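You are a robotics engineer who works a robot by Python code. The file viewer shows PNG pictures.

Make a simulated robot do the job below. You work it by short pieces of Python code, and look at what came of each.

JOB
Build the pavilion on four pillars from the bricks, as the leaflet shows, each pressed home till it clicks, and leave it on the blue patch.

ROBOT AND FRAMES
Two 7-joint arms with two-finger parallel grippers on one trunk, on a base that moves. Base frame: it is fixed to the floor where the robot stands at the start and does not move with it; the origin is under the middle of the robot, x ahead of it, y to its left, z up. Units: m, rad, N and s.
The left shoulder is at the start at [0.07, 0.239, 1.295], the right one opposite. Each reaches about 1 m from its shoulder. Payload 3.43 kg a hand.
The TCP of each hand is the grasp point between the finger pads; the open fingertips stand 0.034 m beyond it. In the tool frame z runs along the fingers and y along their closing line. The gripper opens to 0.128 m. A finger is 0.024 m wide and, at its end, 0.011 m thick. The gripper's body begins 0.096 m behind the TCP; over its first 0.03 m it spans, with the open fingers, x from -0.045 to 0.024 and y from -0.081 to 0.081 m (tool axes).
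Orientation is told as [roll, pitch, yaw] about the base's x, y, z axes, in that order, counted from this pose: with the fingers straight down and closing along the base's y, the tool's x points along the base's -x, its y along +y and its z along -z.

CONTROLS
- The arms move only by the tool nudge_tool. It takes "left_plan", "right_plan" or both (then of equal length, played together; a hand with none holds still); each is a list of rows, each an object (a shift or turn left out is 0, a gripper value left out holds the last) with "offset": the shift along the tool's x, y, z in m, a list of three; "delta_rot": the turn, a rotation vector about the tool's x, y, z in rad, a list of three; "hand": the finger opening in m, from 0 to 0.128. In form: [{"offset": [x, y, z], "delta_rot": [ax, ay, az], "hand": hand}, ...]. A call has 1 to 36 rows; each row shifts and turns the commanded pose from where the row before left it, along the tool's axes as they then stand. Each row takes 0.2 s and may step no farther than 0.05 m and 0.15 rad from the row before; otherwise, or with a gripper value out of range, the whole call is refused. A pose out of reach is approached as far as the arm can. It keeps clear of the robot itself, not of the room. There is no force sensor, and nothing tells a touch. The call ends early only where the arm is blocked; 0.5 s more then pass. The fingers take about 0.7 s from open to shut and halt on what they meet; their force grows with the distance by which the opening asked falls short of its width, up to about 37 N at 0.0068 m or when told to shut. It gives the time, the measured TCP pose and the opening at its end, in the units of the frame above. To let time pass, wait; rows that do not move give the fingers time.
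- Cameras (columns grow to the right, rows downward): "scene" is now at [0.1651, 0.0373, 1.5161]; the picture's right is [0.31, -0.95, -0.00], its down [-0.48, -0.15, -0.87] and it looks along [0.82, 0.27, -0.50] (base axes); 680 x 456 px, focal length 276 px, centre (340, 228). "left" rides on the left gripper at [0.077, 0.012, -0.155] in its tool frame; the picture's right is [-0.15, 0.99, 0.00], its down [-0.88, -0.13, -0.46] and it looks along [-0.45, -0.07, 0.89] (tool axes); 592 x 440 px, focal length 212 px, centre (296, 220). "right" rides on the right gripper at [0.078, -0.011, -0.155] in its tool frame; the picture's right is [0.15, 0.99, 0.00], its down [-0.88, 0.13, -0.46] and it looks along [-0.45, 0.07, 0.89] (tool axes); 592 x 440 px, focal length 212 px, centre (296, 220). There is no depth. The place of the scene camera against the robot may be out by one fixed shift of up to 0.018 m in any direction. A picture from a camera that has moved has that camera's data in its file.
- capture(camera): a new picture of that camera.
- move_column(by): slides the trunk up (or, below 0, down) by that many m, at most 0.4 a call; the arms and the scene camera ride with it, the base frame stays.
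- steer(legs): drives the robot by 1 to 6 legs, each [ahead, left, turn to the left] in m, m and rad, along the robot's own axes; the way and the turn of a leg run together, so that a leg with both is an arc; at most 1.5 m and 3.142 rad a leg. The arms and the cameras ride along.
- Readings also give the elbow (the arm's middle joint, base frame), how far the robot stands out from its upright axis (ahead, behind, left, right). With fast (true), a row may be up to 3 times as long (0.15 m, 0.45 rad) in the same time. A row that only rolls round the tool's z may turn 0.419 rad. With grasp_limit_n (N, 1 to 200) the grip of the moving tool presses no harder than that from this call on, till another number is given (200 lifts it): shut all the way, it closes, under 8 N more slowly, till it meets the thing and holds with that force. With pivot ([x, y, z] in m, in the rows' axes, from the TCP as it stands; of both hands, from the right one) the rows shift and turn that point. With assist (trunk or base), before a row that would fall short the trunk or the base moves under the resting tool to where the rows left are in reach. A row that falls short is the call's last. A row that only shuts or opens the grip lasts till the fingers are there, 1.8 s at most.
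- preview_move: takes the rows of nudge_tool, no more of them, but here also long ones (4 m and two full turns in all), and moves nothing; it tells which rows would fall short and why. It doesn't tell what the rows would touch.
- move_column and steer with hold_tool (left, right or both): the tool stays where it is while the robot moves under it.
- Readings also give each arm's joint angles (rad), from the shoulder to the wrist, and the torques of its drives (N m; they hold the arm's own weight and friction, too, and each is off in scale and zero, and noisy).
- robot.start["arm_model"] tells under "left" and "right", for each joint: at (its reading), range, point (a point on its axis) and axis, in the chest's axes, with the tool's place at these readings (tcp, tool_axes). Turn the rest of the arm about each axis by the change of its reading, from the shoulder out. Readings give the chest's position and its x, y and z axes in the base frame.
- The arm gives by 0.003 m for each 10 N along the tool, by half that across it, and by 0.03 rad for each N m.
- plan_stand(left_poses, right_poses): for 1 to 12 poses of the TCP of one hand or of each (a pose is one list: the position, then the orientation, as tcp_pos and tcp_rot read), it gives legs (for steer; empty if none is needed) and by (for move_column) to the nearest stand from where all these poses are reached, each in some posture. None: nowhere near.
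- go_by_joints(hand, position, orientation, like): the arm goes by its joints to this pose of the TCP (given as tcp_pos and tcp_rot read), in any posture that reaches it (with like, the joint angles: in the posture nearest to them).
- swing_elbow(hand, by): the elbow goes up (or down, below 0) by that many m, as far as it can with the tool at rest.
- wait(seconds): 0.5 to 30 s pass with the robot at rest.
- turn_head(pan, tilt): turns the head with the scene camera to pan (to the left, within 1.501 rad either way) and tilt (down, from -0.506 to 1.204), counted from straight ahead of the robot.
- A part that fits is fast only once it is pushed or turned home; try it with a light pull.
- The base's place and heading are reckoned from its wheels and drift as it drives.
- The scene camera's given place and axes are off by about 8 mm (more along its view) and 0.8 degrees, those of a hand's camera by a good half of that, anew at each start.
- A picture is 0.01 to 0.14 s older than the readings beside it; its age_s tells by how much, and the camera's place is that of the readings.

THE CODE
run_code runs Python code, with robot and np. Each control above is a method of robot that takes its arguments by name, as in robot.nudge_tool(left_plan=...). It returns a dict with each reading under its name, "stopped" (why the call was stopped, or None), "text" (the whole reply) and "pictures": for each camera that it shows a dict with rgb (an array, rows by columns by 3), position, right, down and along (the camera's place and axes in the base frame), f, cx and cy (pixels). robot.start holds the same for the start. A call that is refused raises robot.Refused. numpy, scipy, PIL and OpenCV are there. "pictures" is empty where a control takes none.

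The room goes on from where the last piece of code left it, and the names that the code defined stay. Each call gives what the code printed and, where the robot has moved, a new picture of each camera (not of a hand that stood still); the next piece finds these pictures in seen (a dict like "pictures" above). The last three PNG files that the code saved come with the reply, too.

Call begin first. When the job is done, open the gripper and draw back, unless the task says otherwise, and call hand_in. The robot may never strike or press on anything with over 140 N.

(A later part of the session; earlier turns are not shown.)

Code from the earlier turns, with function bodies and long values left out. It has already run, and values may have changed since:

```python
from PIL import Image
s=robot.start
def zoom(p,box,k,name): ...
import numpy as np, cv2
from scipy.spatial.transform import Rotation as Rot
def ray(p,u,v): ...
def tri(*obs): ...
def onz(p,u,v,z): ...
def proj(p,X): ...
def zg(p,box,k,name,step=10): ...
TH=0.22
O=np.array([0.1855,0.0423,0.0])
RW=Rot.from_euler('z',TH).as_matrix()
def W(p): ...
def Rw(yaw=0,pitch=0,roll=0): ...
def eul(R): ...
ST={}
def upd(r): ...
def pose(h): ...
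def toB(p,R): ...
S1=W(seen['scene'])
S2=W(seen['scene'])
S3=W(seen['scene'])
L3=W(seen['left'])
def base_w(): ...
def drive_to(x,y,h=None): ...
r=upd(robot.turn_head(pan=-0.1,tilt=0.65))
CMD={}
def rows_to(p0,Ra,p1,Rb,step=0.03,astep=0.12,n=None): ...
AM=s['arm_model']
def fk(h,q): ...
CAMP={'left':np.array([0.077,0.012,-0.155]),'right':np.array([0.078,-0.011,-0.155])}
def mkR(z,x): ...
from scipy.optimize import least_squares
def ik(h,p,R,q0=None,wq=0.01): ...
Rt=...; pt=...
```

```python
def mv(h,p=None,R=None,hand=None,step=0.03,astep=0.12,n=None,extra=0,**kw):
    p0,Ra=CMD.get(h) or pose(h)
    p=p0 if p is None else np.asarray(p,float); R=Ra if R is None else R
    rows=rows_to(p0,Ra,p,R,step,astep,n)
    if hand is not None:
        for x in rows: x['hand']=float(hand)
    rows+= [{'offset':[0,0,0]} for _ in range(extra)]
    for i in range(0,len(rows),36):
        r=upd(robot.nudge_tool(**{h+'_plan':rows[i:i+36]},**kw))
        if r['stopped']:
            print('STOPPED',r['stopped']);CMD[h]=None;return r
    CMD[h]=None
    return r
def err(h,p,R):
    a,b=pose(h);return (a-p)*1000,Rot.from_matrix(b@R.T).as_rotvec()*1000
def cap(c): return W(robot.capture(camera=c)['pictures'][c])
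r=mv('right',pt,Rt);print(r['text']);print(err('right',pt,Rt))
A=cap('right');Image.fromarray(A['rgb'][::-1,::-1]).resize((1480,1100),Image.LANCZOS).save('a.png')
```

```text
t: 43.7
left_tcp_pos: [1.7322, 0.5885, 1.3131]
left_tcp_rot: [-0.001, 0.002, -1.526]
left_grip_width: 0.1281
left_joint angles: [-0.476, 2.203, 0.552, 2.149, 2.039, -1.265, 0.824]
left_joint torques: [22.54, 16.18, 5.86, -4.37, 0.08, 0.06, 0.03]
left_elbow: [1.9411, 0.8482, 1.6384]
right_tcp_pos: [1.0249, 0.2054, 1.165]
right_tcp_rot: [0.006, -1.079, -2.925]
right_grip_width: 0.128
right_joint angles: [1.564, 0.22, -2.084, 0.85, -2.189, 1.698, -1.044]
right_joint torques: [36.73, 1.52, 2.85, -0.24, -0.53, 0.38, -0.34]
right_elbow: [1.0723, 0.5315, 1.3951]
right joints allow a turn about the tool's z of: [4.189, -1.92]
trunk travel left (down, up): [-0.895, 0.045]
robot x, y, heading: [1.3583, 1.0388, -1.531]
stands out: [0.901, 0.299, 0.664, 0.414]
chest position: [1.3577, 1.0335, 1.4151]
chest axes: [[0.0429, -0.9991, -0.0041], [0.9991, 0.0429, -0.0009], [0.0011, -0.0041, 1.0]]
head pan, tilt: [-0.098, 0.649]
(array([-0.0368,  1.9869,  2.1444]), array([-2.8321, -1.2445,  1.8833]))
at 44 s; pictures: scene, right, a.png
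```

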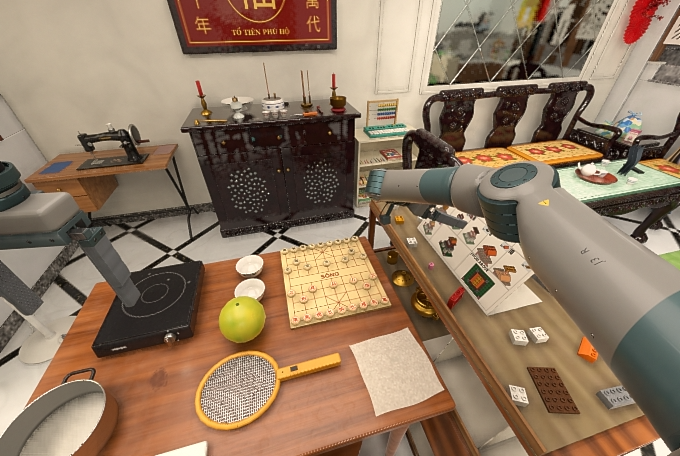

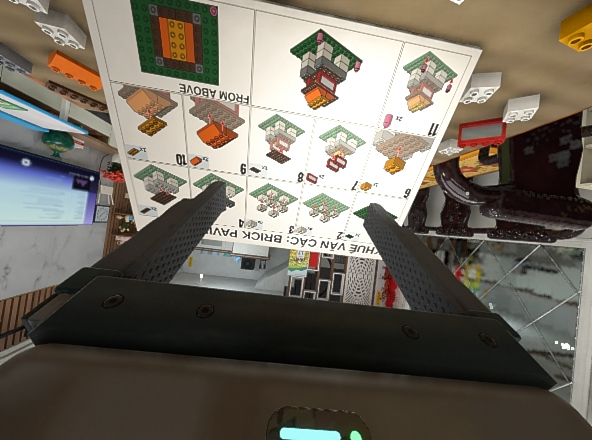

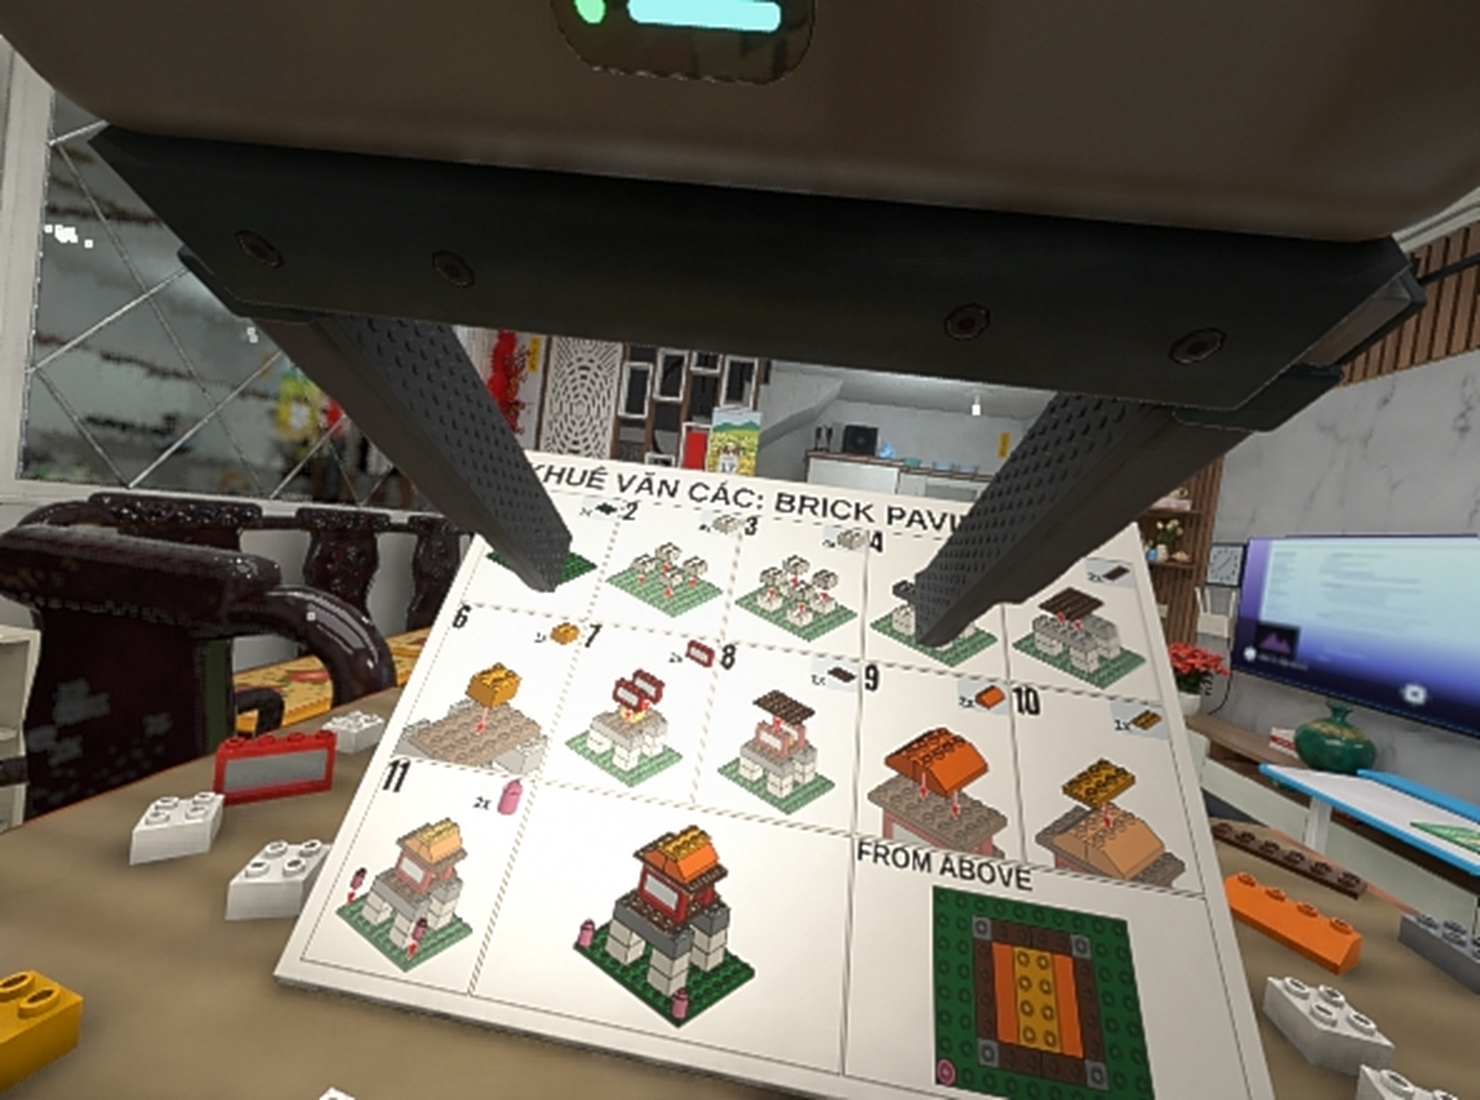

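```python
V=[A]
nrm=np.array([0.88,0,0.47]);upv=np.array([-0.47,0,0.88]);cen=np.array([0.72,-0.015,1.075])
for dy in(0.0,0.12):
    Rt=mkR([-0.95,-dy*2,-0.25],[0,0,-1]); cam=cen+nrm*0.36+upv*0.06+np.array([0,dy,0])
    pt=cam-Rt@CAMP['right'];mv('right',pt,Rt);V.append(cap('right'))
zg(V[1],(100,0,500,260),3.5,'a.png');zg(V[2],(100,0,500,260),3.5,'b.png')
```

```text
at 47 s; pictures: scene, right, a.png, b.png
```

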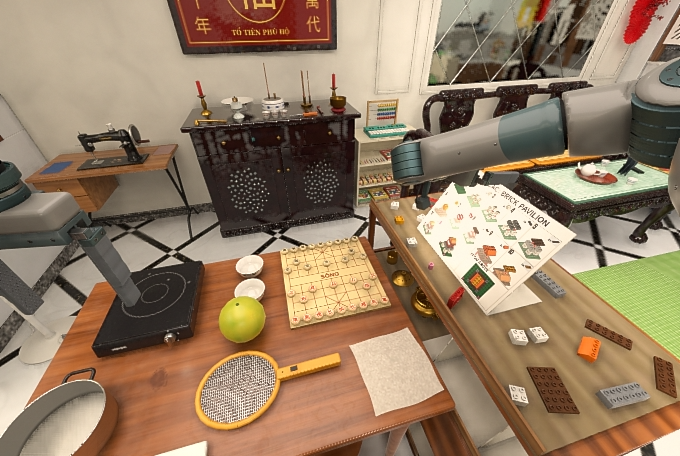

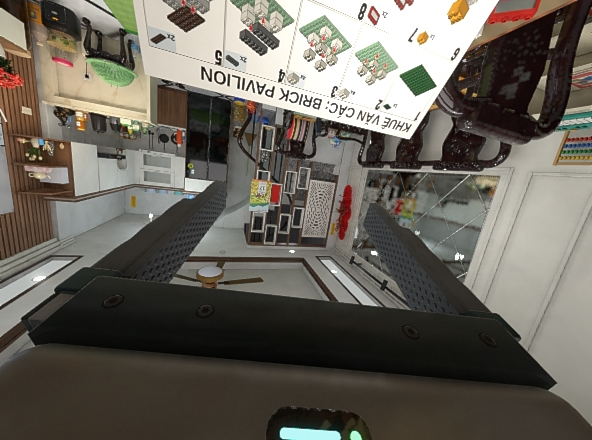

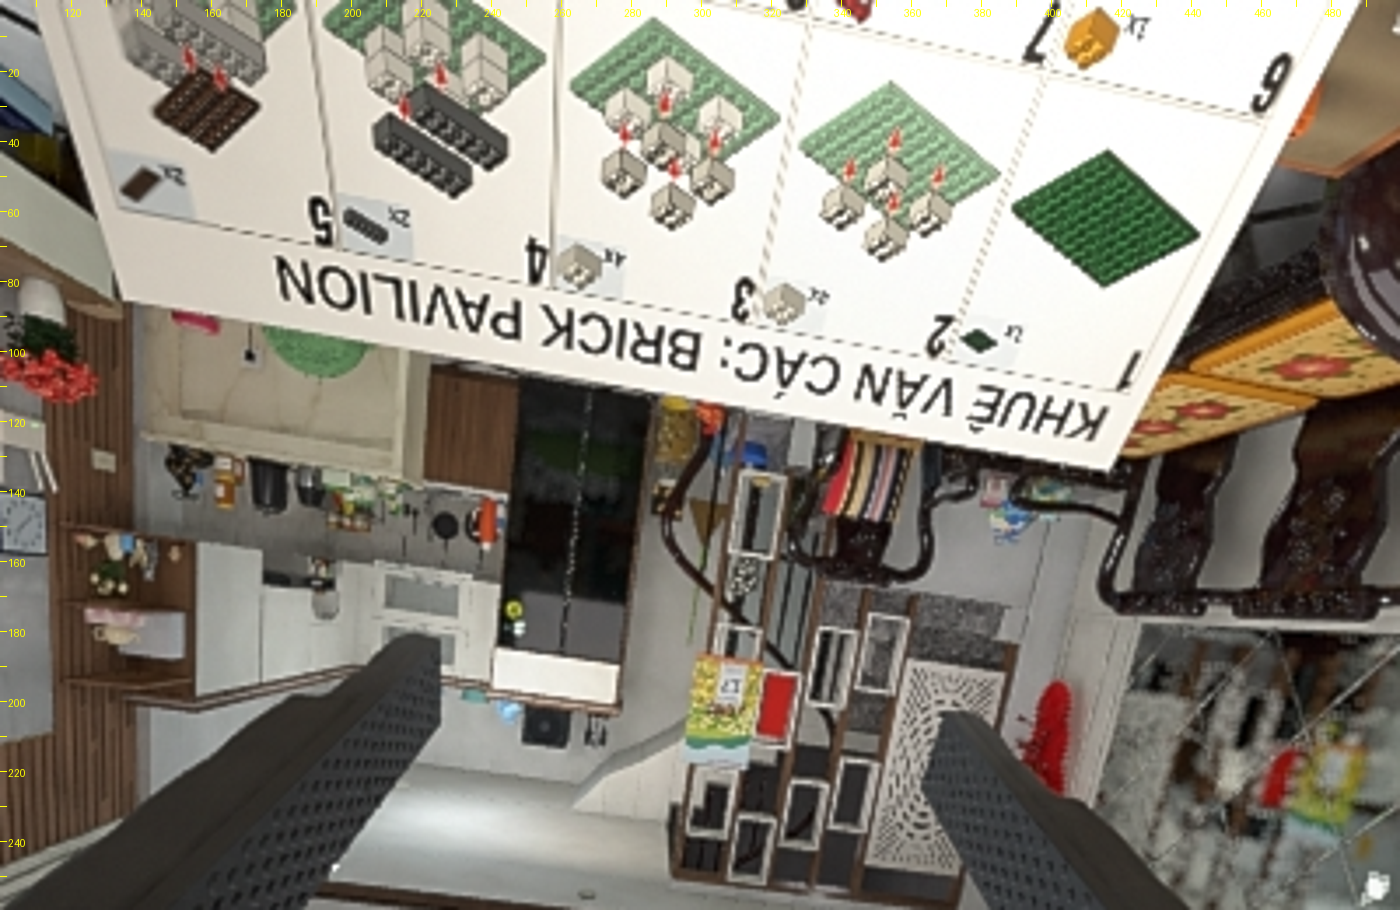

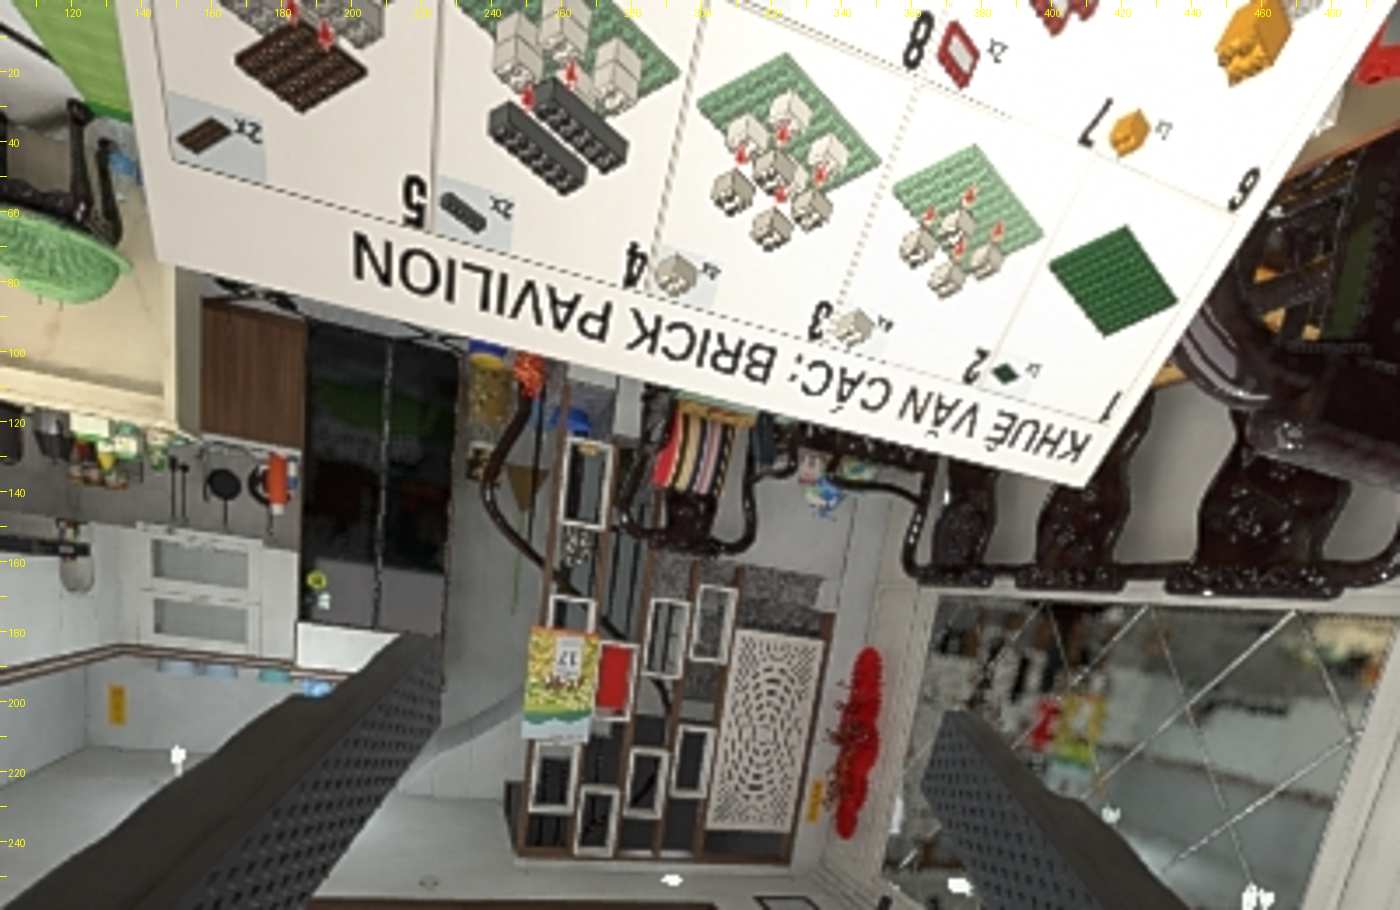

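```python
print(tri((V[1],416,133),(V[2],409,138)),tri((V[1],134,85),(V[2],144,73)))
for dy in(0.12,-0.05):
    Rt=mkR([-0.8,-dy*1.5,-0.62],[0,0,-1]); cam=cen+nrm*0.36+upv*0.0+np.array([0,dy,0])
    pt=cam-Rt@CAMP['right'];mv('right',pt,Rt);V.append(cap('right'))
zg(V[3],(100,0,500,260),3.5,'a.png');zg(V[4],(100,0,500,260),3.5,'b.png')
```

```text
(array([ 0.6563, -0.2071,  1.2056]), np.float64(0.0005440370996250329)) (array([0.6647, 0.2186, 1.2067]), np.float64(0.0007968887269069603))
at 51 s; pictures: scene, right, a.png, b.png
```

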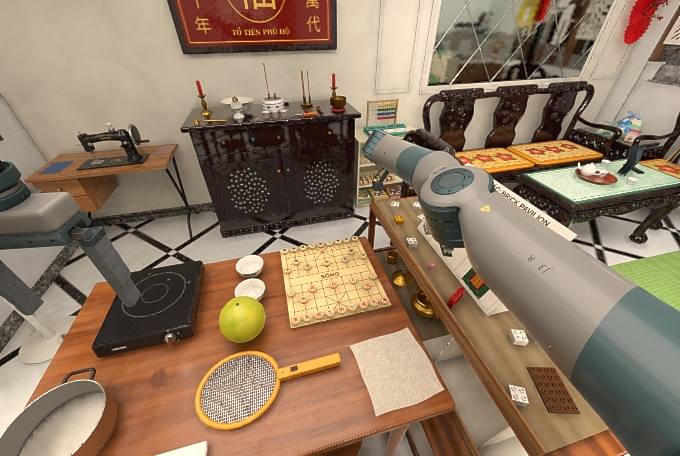

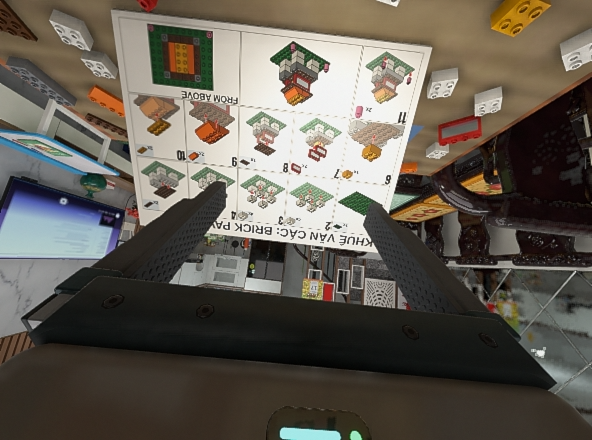

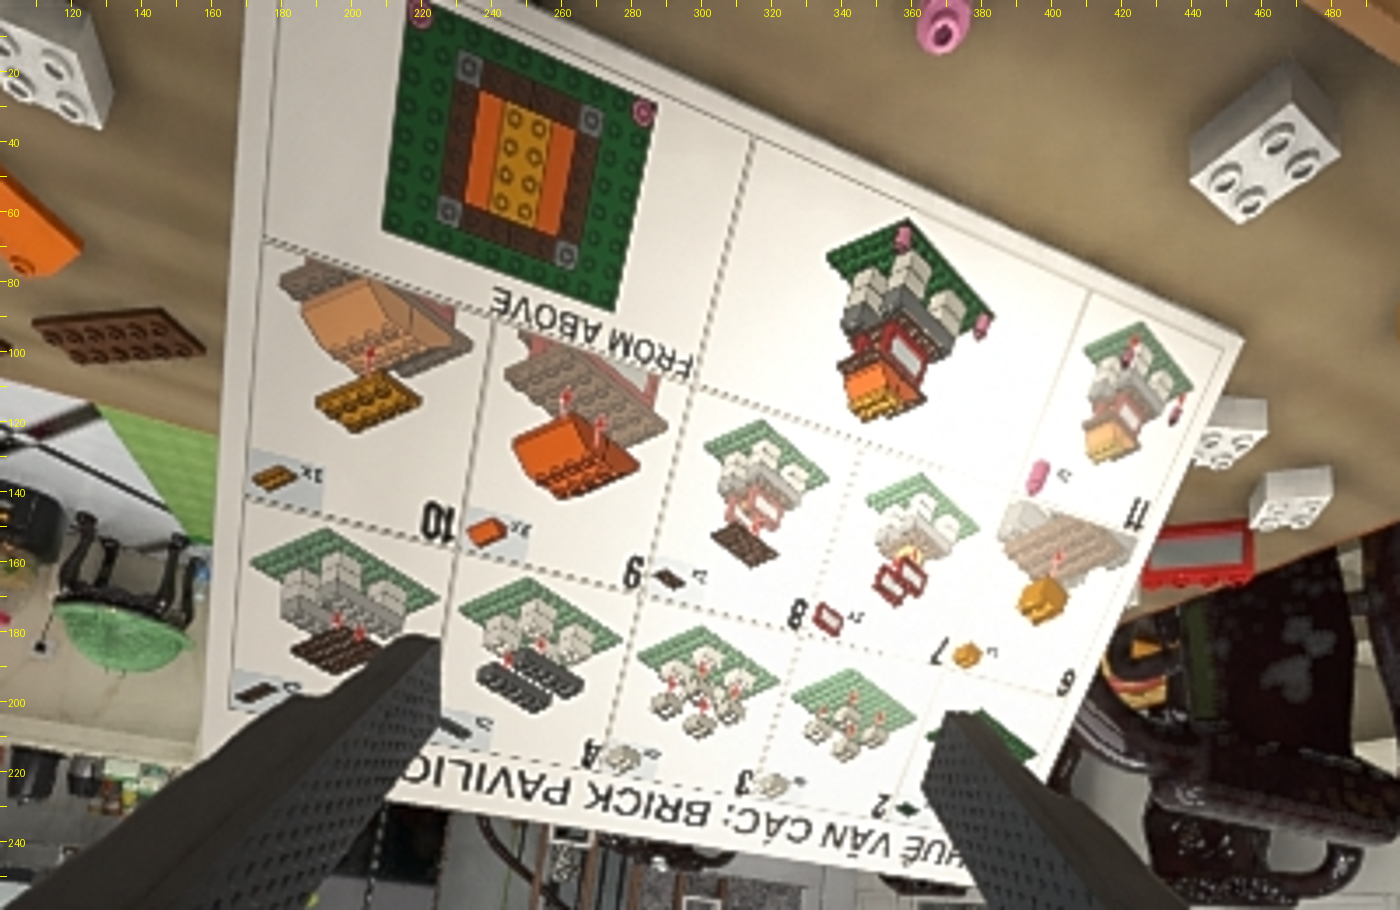

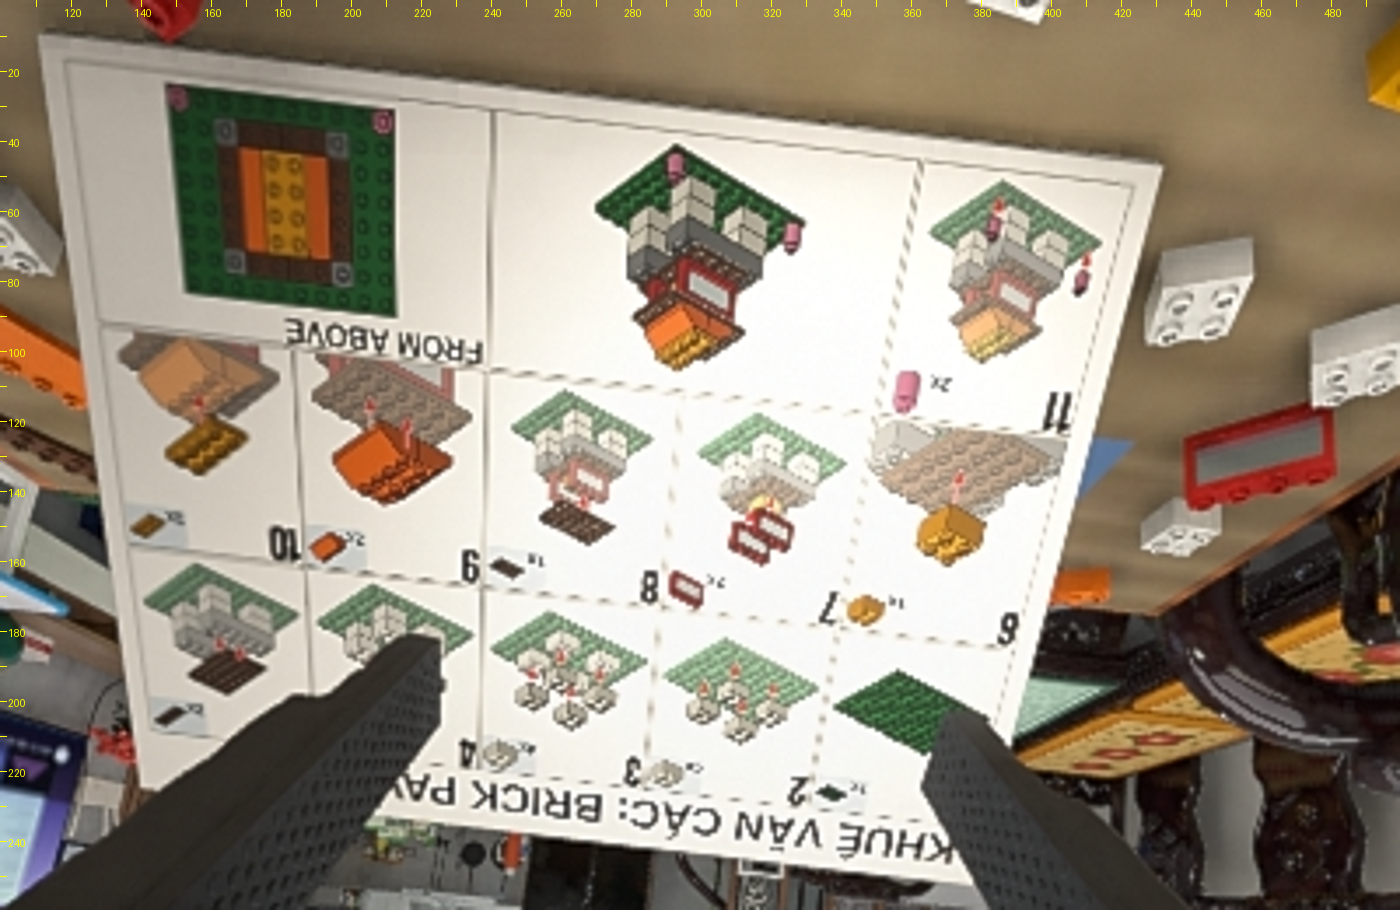

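```python
TL=tri((V[1],416,133),(V[2],409,138))[0];TR=tri((V[1],134,85),(V[2],144,73))[0]
BLc,e=tri((V[3],454,97),(V[4],431,46.5),(A,481,49));print(BLc,e)
ex=(TR-TL);wd=np.linalg.norm(ex);ex/=wd;ey=BLc-TL;ey-=ex*(ey@ex);ht=np.linalg.norm(ey);ey/=ht;nrm=np.cross(ey,ex);print(wd,ht,ex,ey,nrm)
def rect(p,o,ex,ey,w,h,k,interp=cv2.INTER_CUBIC):
    u,v=np.meshgrid((np.arange(int(w*k))+.5)/k,(np.arange(int(h*k))+.5)/k)
    X=o+u[...,None]*ex+v[...,None]*ey;uv=proj(p,X).astype(np.float32)
    return cv2.remap(p['rgb'],uv[...,0],uv[...,1],interp),uv
def leaf_pose(u,v,a):
    tgt=TL+ex*u+ey*v
    z=-nrm*np.cos(a)-ey*np.sin(a);Rt=mkR(z,ey)
    vd=Rt@np.array([np.sin(0.1),0,np.cos(0.1)])
    tipd=(Rt@(np.array([0,0,0.034])-CAMP['right']))@(-nrm)
    d=(tipd+0.045)/(vd@-nrm)
    cam=tgt-vd*d
    return cam-Rt@CAMP['right'],Rt,cam
for v,a in((0.08,0.5),(0.165,0.45),(0.25,0.25)):
    for u in(0.05,0.37):
        p_,Rt,cam=leaf_pose(u,v,a);q,e=ik('right',p_,Rt);print(u,v,cam,p_,round(e,3),fk('right',q)[2][[3,5]].ravel())
```

```text
[ 0.8046 -0.2123  0.9462] 0.0027469174809711294
0.425747730678496 0.29888398612019484 [0.0197 0.9998 0.0025] [ 0.4966 -0.0076 -0.868 ] [ 0.8678 -0.0183  0.4966]
0.05 0.08 [ 0.8839 -0.1614  1.1588] [ 0.7272 -0.1695  1.2337] 0.313 [ 1.0355  0.2754  1.3304  0.9756 -0.0507  1.2634]
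0.37 0.08 [0.8902 0.1585 1.1596] [0.7335 0.1504 1.2345] 0.04 [0.8493 0.3551 1.4776 0.9637 0.1394 1.2435]
0.05 0.165 [ 0.9293 -0.1622  1.0951] [ 0.7691 -0.1702  1.1621] 0.333 [ 1.0561  0.2788  1.3025  1.0124 -0.0446  1.2135]
0.37 0.165 [0.9356 0.1578 1.0959] [0.7754 0.1497 1.1629] 0.016 [0.8827 0.3266 1.4351 1.0087 0.1424 1.1809]
0.05 0.25 [ 0.9783 -0.1631  1.065 ] [ 0.8079 -0.1708  1.0989] 0.338 [ 1.0705  0.2796  1.2938  1.0382 -0.0432  1.198 ]
0.37 0.25 [0.9846 0.1569 1.0658] [0.8142 0.1491 1.0997] 0.0 [0.8724 0.334  1.3857 1.0417 0.1444 1.1625]
at 51 s; pictures: none, as the robot has not moved
```

```python
p_,Rt=pose('right');mv('right',p_+np.array([0.05,0.12,0.1]))
drive_to(1.36,0.68,-1.25)
for v,a in((0.08,0.5),(0.165,0.45),(0.25,0.25)):
    for u in(0.06,0.36):
        p_,Rt,cam=leaf_pose(u,v,a);q,e=ik('right',p_,Rt);print(u,v,round(e,3),q,fk('right',q)[2][[3,5]].ravel())
print(pose('right'))
```

```text
None (np.float64(1.3558986969529043), np.float64(0.6810169848112573), -1.25)
0.06 0.08 0.0 [ 1.5471  0.7402 -2.5156  0.6215 -2.2756  1.5534 -1.0591] [ 0.9935  0.1404  1.3826  0.9634 -0.1641  1.2384]
0.36 0.08 0.303 [ 1.9379  1.4966 -2.5156  1.792  -2.8123  1.9571 -0.871 ] [0.765  0.3509 1.4104 0.9057 0.105  1.2257]
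0.06 0.165 0.001 [ 1.4139  0.6392 -2.5156  0.5157 -2.151   1.5276 -1.0147] [ 1.0321  0.1339  1.3352  1.0047 -0.1647  1.1786]
0.36 0.165 0.251 [ 1.6985  1.26   -2.5156  1.7586 -2.4752  1.9571 -0.5022] [0.8172 0.2687 1.4096 0.9687 0.0958 1.1615]
0.06 0.25 0.001 [ 1.3738  0.6064 -2.4248  0.5061 -2.0379  1.4727 -1.0139] [ 1.0468  0.1328  1.3214  1.0356 -0.1652  1.1619]
0.36 0.25 0.077 [ 1.6662  1.1753 -2.5156  1.8896 -2.2818  1.9571 -0.2957] [0.8409 0.2417 1.4079 1.0316 0.1211 1.156 ]
(array([ 1.2815, -0.1072,  1.3113]), array([[ 0.5606,  0.4008, -0.7247],
       [ 0.242 , -0.9162, -0.3194],
       [-0.792 ,  0.0037, -0.6106]]))
at 57 s; pictures: scene, right, left
```

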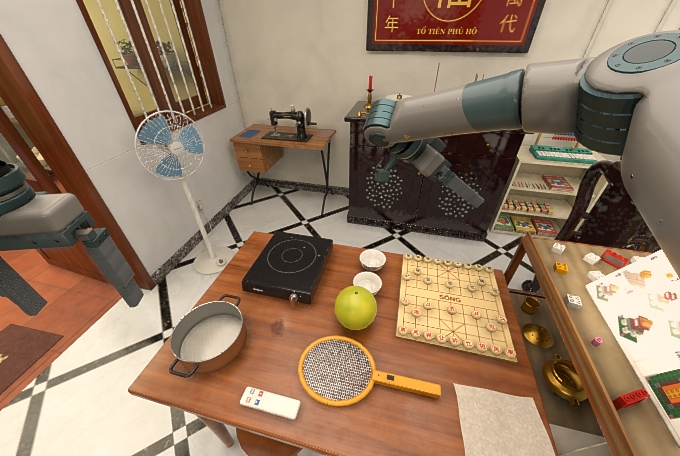

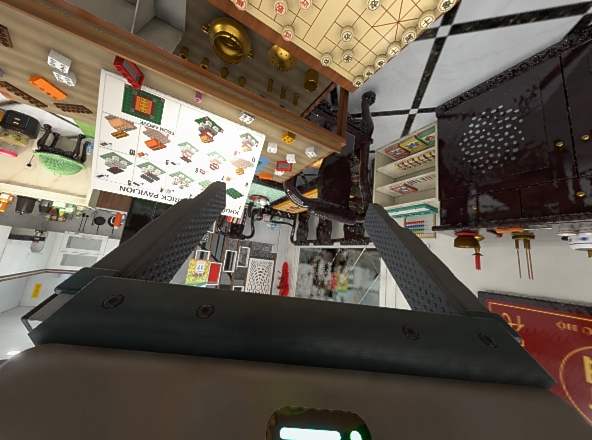

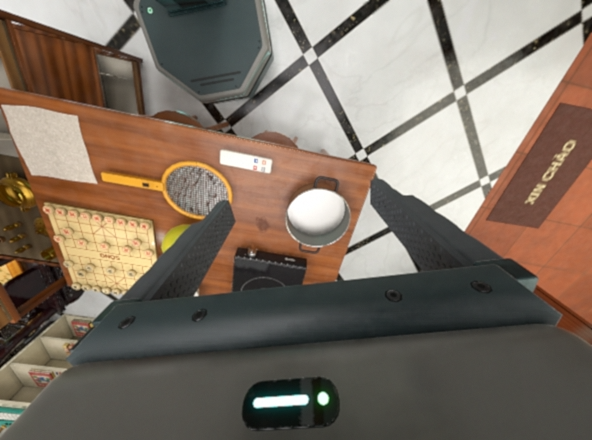

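```python
A2=W(seen['right']);print(proj(A2,[TL,TR,BLc]))
def prev(h,p,R):
    rows=rows_to(*pose(h),p,R)
    if len(rows)>36: rows=rows_to(*pose(h),p,R,n=36)
    t=robot.preview_move(**{h+'_plan':rows})['text'];return t.startswith('every row'),t
CU=[]
def leaf_shot(u,v,a):
    p_,Rt,cam=leaf_pose(u,v,a);ok,t=prev('right',p_,Rt)
    if not ok: print(u,v,t);return False
    mv('right',p_,Rt);c=cap('right');CU.append((u,v,c));return True
p_,Rt,cam=leaf_pose(0.1,0.08,0.45);print(prev('right',p_+nrm*0.06,Rt));mv('right',p_+nrm*0.06,Rt)
for u,v,a in[(0.14,0.08,.45),(0.07,0.08,.45),(0.07,0.165,.4),(0.14,0.165,.4),(0.14,0.25,.25),(0.07,0.25,.25),(0.2,0.25,.25),(0.2,0.165,.4),(0.2,0.08,.45)]:
    leaf_shot(u,v,a)
def cell(c,u,v,w=0.1,h=0.1,k=5000):
    return rect(c,TL+ex*(u-w/2)+ey*(v-h/2),ex,ey,w,h,k)[0]
def sheet(L,nc,name):
    while len(L)%nc: L.append(np.zeros_like(L[0]))
    Image.fromarray(np.vstack([np.hstack(L[i:i+nc]) for i in range(0,len(L),nc)])).save(name)
sheet([cell(c,u,v) for u,v,c in CU],3,'a.png')
```

```text
[[242.5204 216.06  ]
 [ 90.762  185.675 ]
 [268.0402 134.7914]]
(True, 'every row is in reach')
at 74 s; pictures: scene, right, a.png
```

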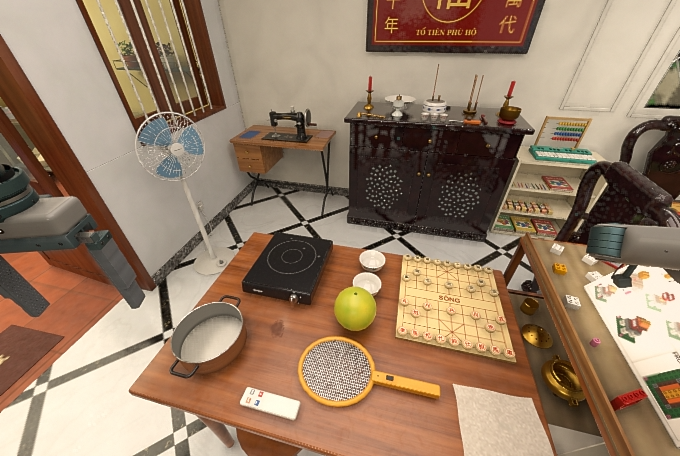

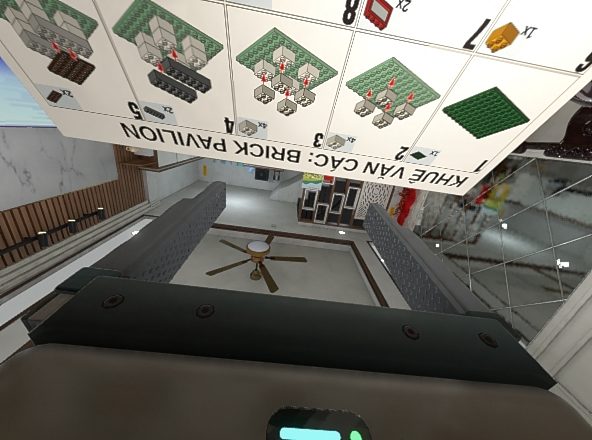

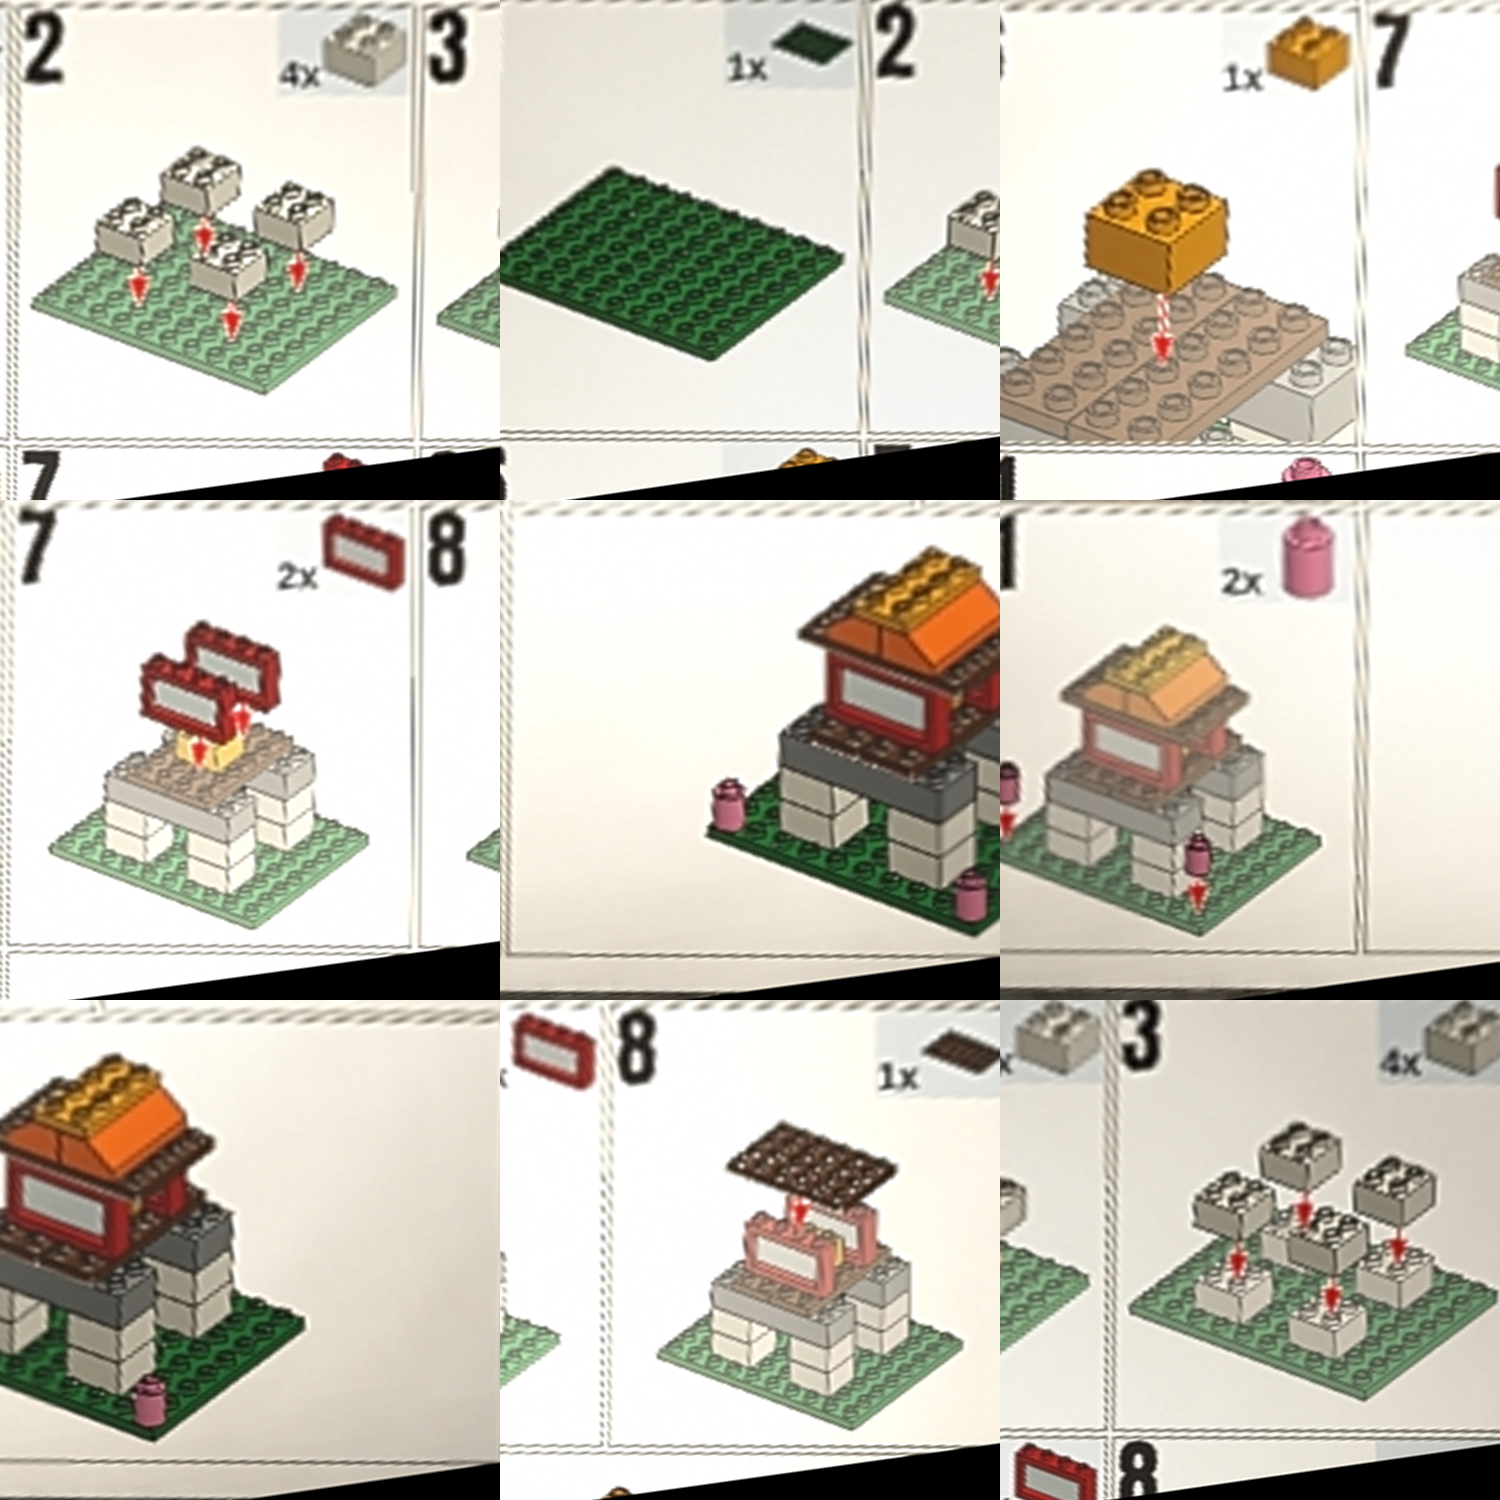

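```python
p_,Rt=pose('right');mv('right',p_+nrm*0.1)
r=upd(robot.steer(legs=[[-0.18,0,0]]));print(base_w(),pose('right')[0])
A3=cap('right');print(proj(A3,[TL,TR]))
n0=len(CU)
for u,v,a in[(0.29,0.08,.42),(0.36,0.08,.42),(0.36,0.165,.4),(0.29,0.165,.4),(0.29,0.25,.25),(0.35,0.25,.25)]:
    leaf_shot(u,v,a)
sheet([cell(c,u,v) for u,v,c in CU[n0:]],3,'a.png')
```

```text
(np.float64(1.2997798917310726), np.float64(0.8530092221374639), -1.2489999999999999) [0.7122 0.1483 1.2575]
[[633.1618 202.5532]
 [230.5004 139.1404]]
at 84 s; pictures: scene, right, left, a.png
```

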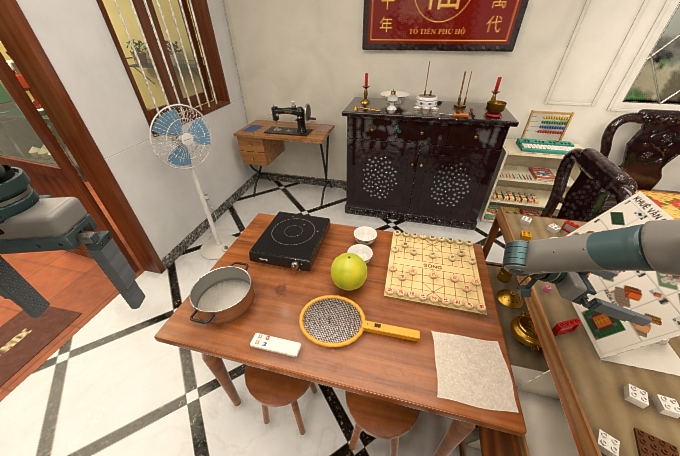

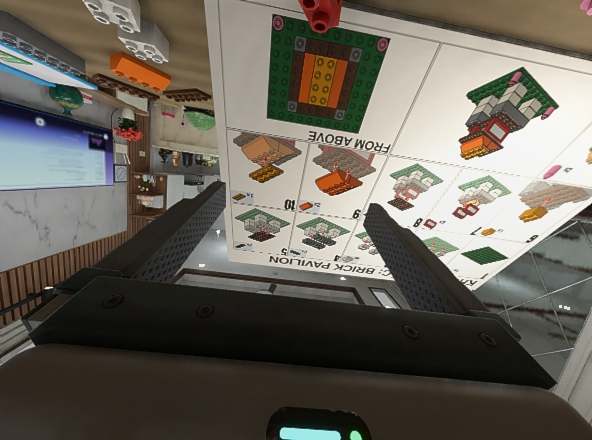

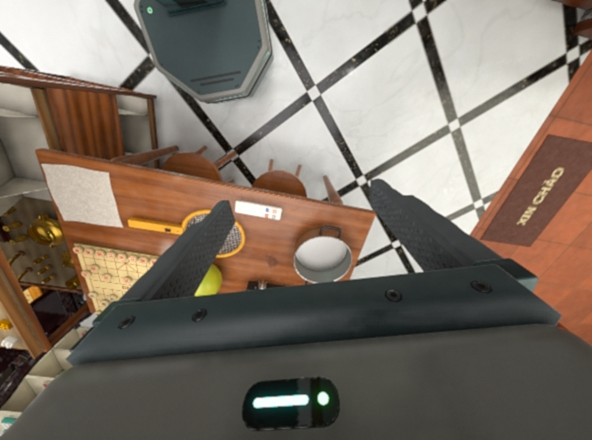

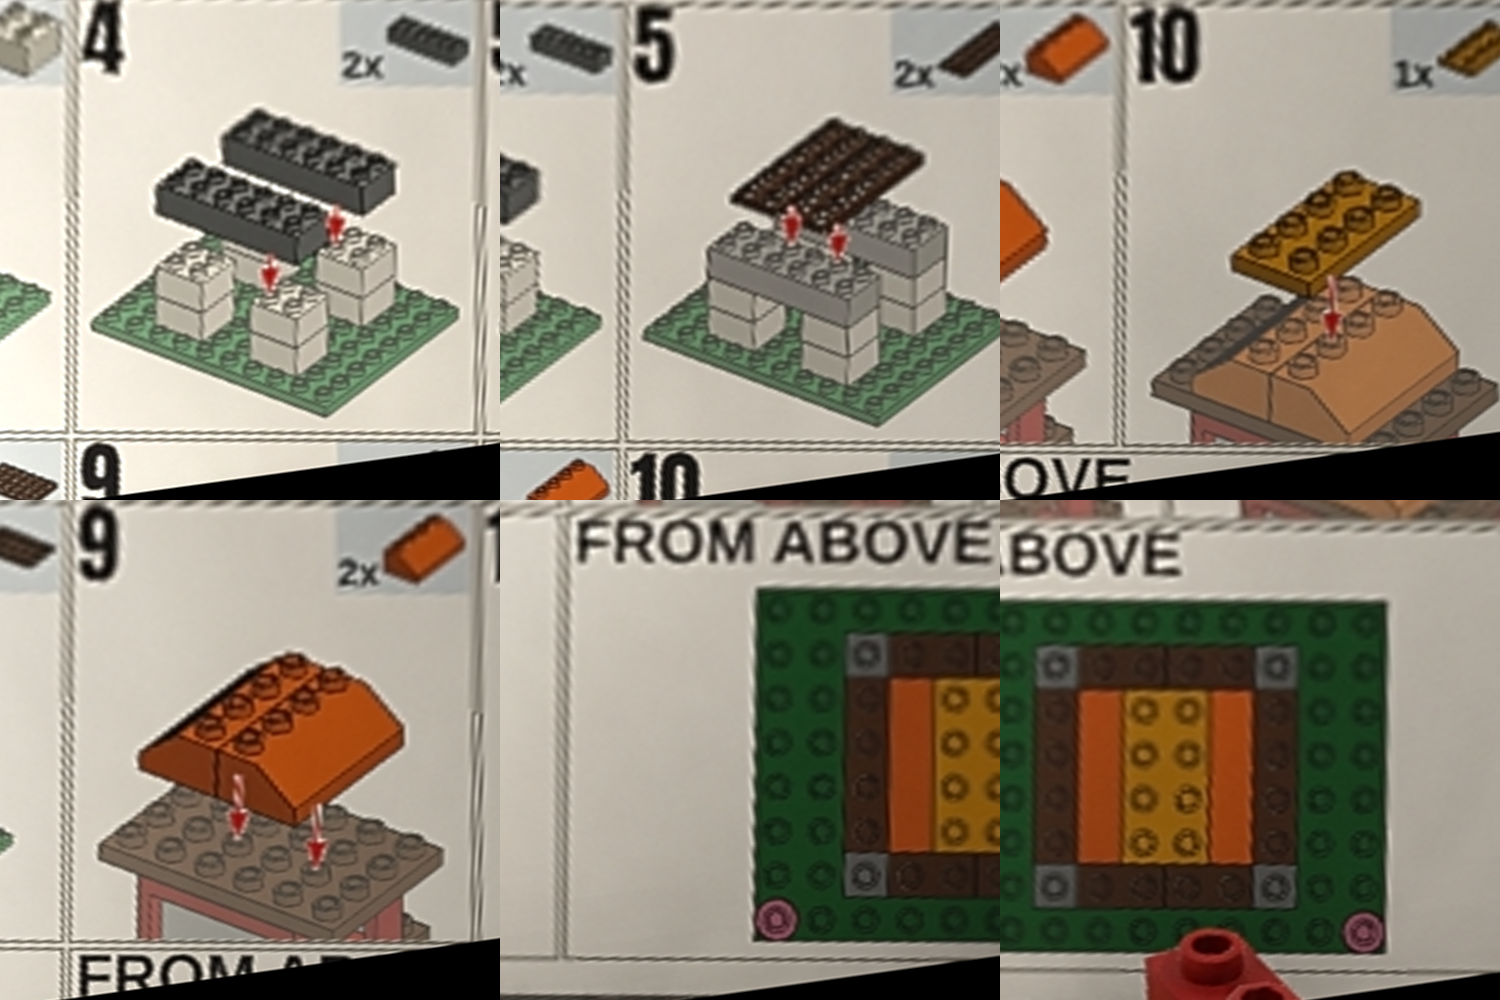

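```python
p_,Rt=pose('right');mv('right',p_+np.array([0.08,0,0.15]))
import pickle;pickle.dump(dict(CU=CU,TL=TL,ex=ex,ey=ey),open('leaf.pkl','wb'))
# parts: name,i0,j0,ni,nj,z0,h (plates)
DES=[('w',i,j,2,2,z,3) for z in(0,3) for i in(2,6) for j in(1,5)]+[('g',2,1,6,2,6,3),('g',2,5,6,2,6,3),('b',3,1,2,6,9,1),('b',5,1,2,6,9,1),('y',4,3,2,2,10,3),('r',3,2,4,1,10,6),('r',3,5,4,1,10,6),('B',2,2,6,4,16,1),('o',3,2,2,4,17,3),('o',5,2,2,4,17,3),('Y',4,2,2,4,20,1),('p',0,0,1,1,0,3),('p',9,0,1,1,0,3)]
a=cell(CU[5-1][2],0.175,0.25,0.1,0.1,8000);b=cell(CU[2][2],0.05,0.165,0.1,0.1,8000);c=cell(CU[3][2],0.13,0.165,0.1,0.1,8000);d=cell(CU[7][2],0.21,0.165,0.1,0.1,8000)
LF=[a,b,c,d];sheet(list(LF),2,'a.png')
```

```text
at 86 s; pictures: scene, right, a.png
```

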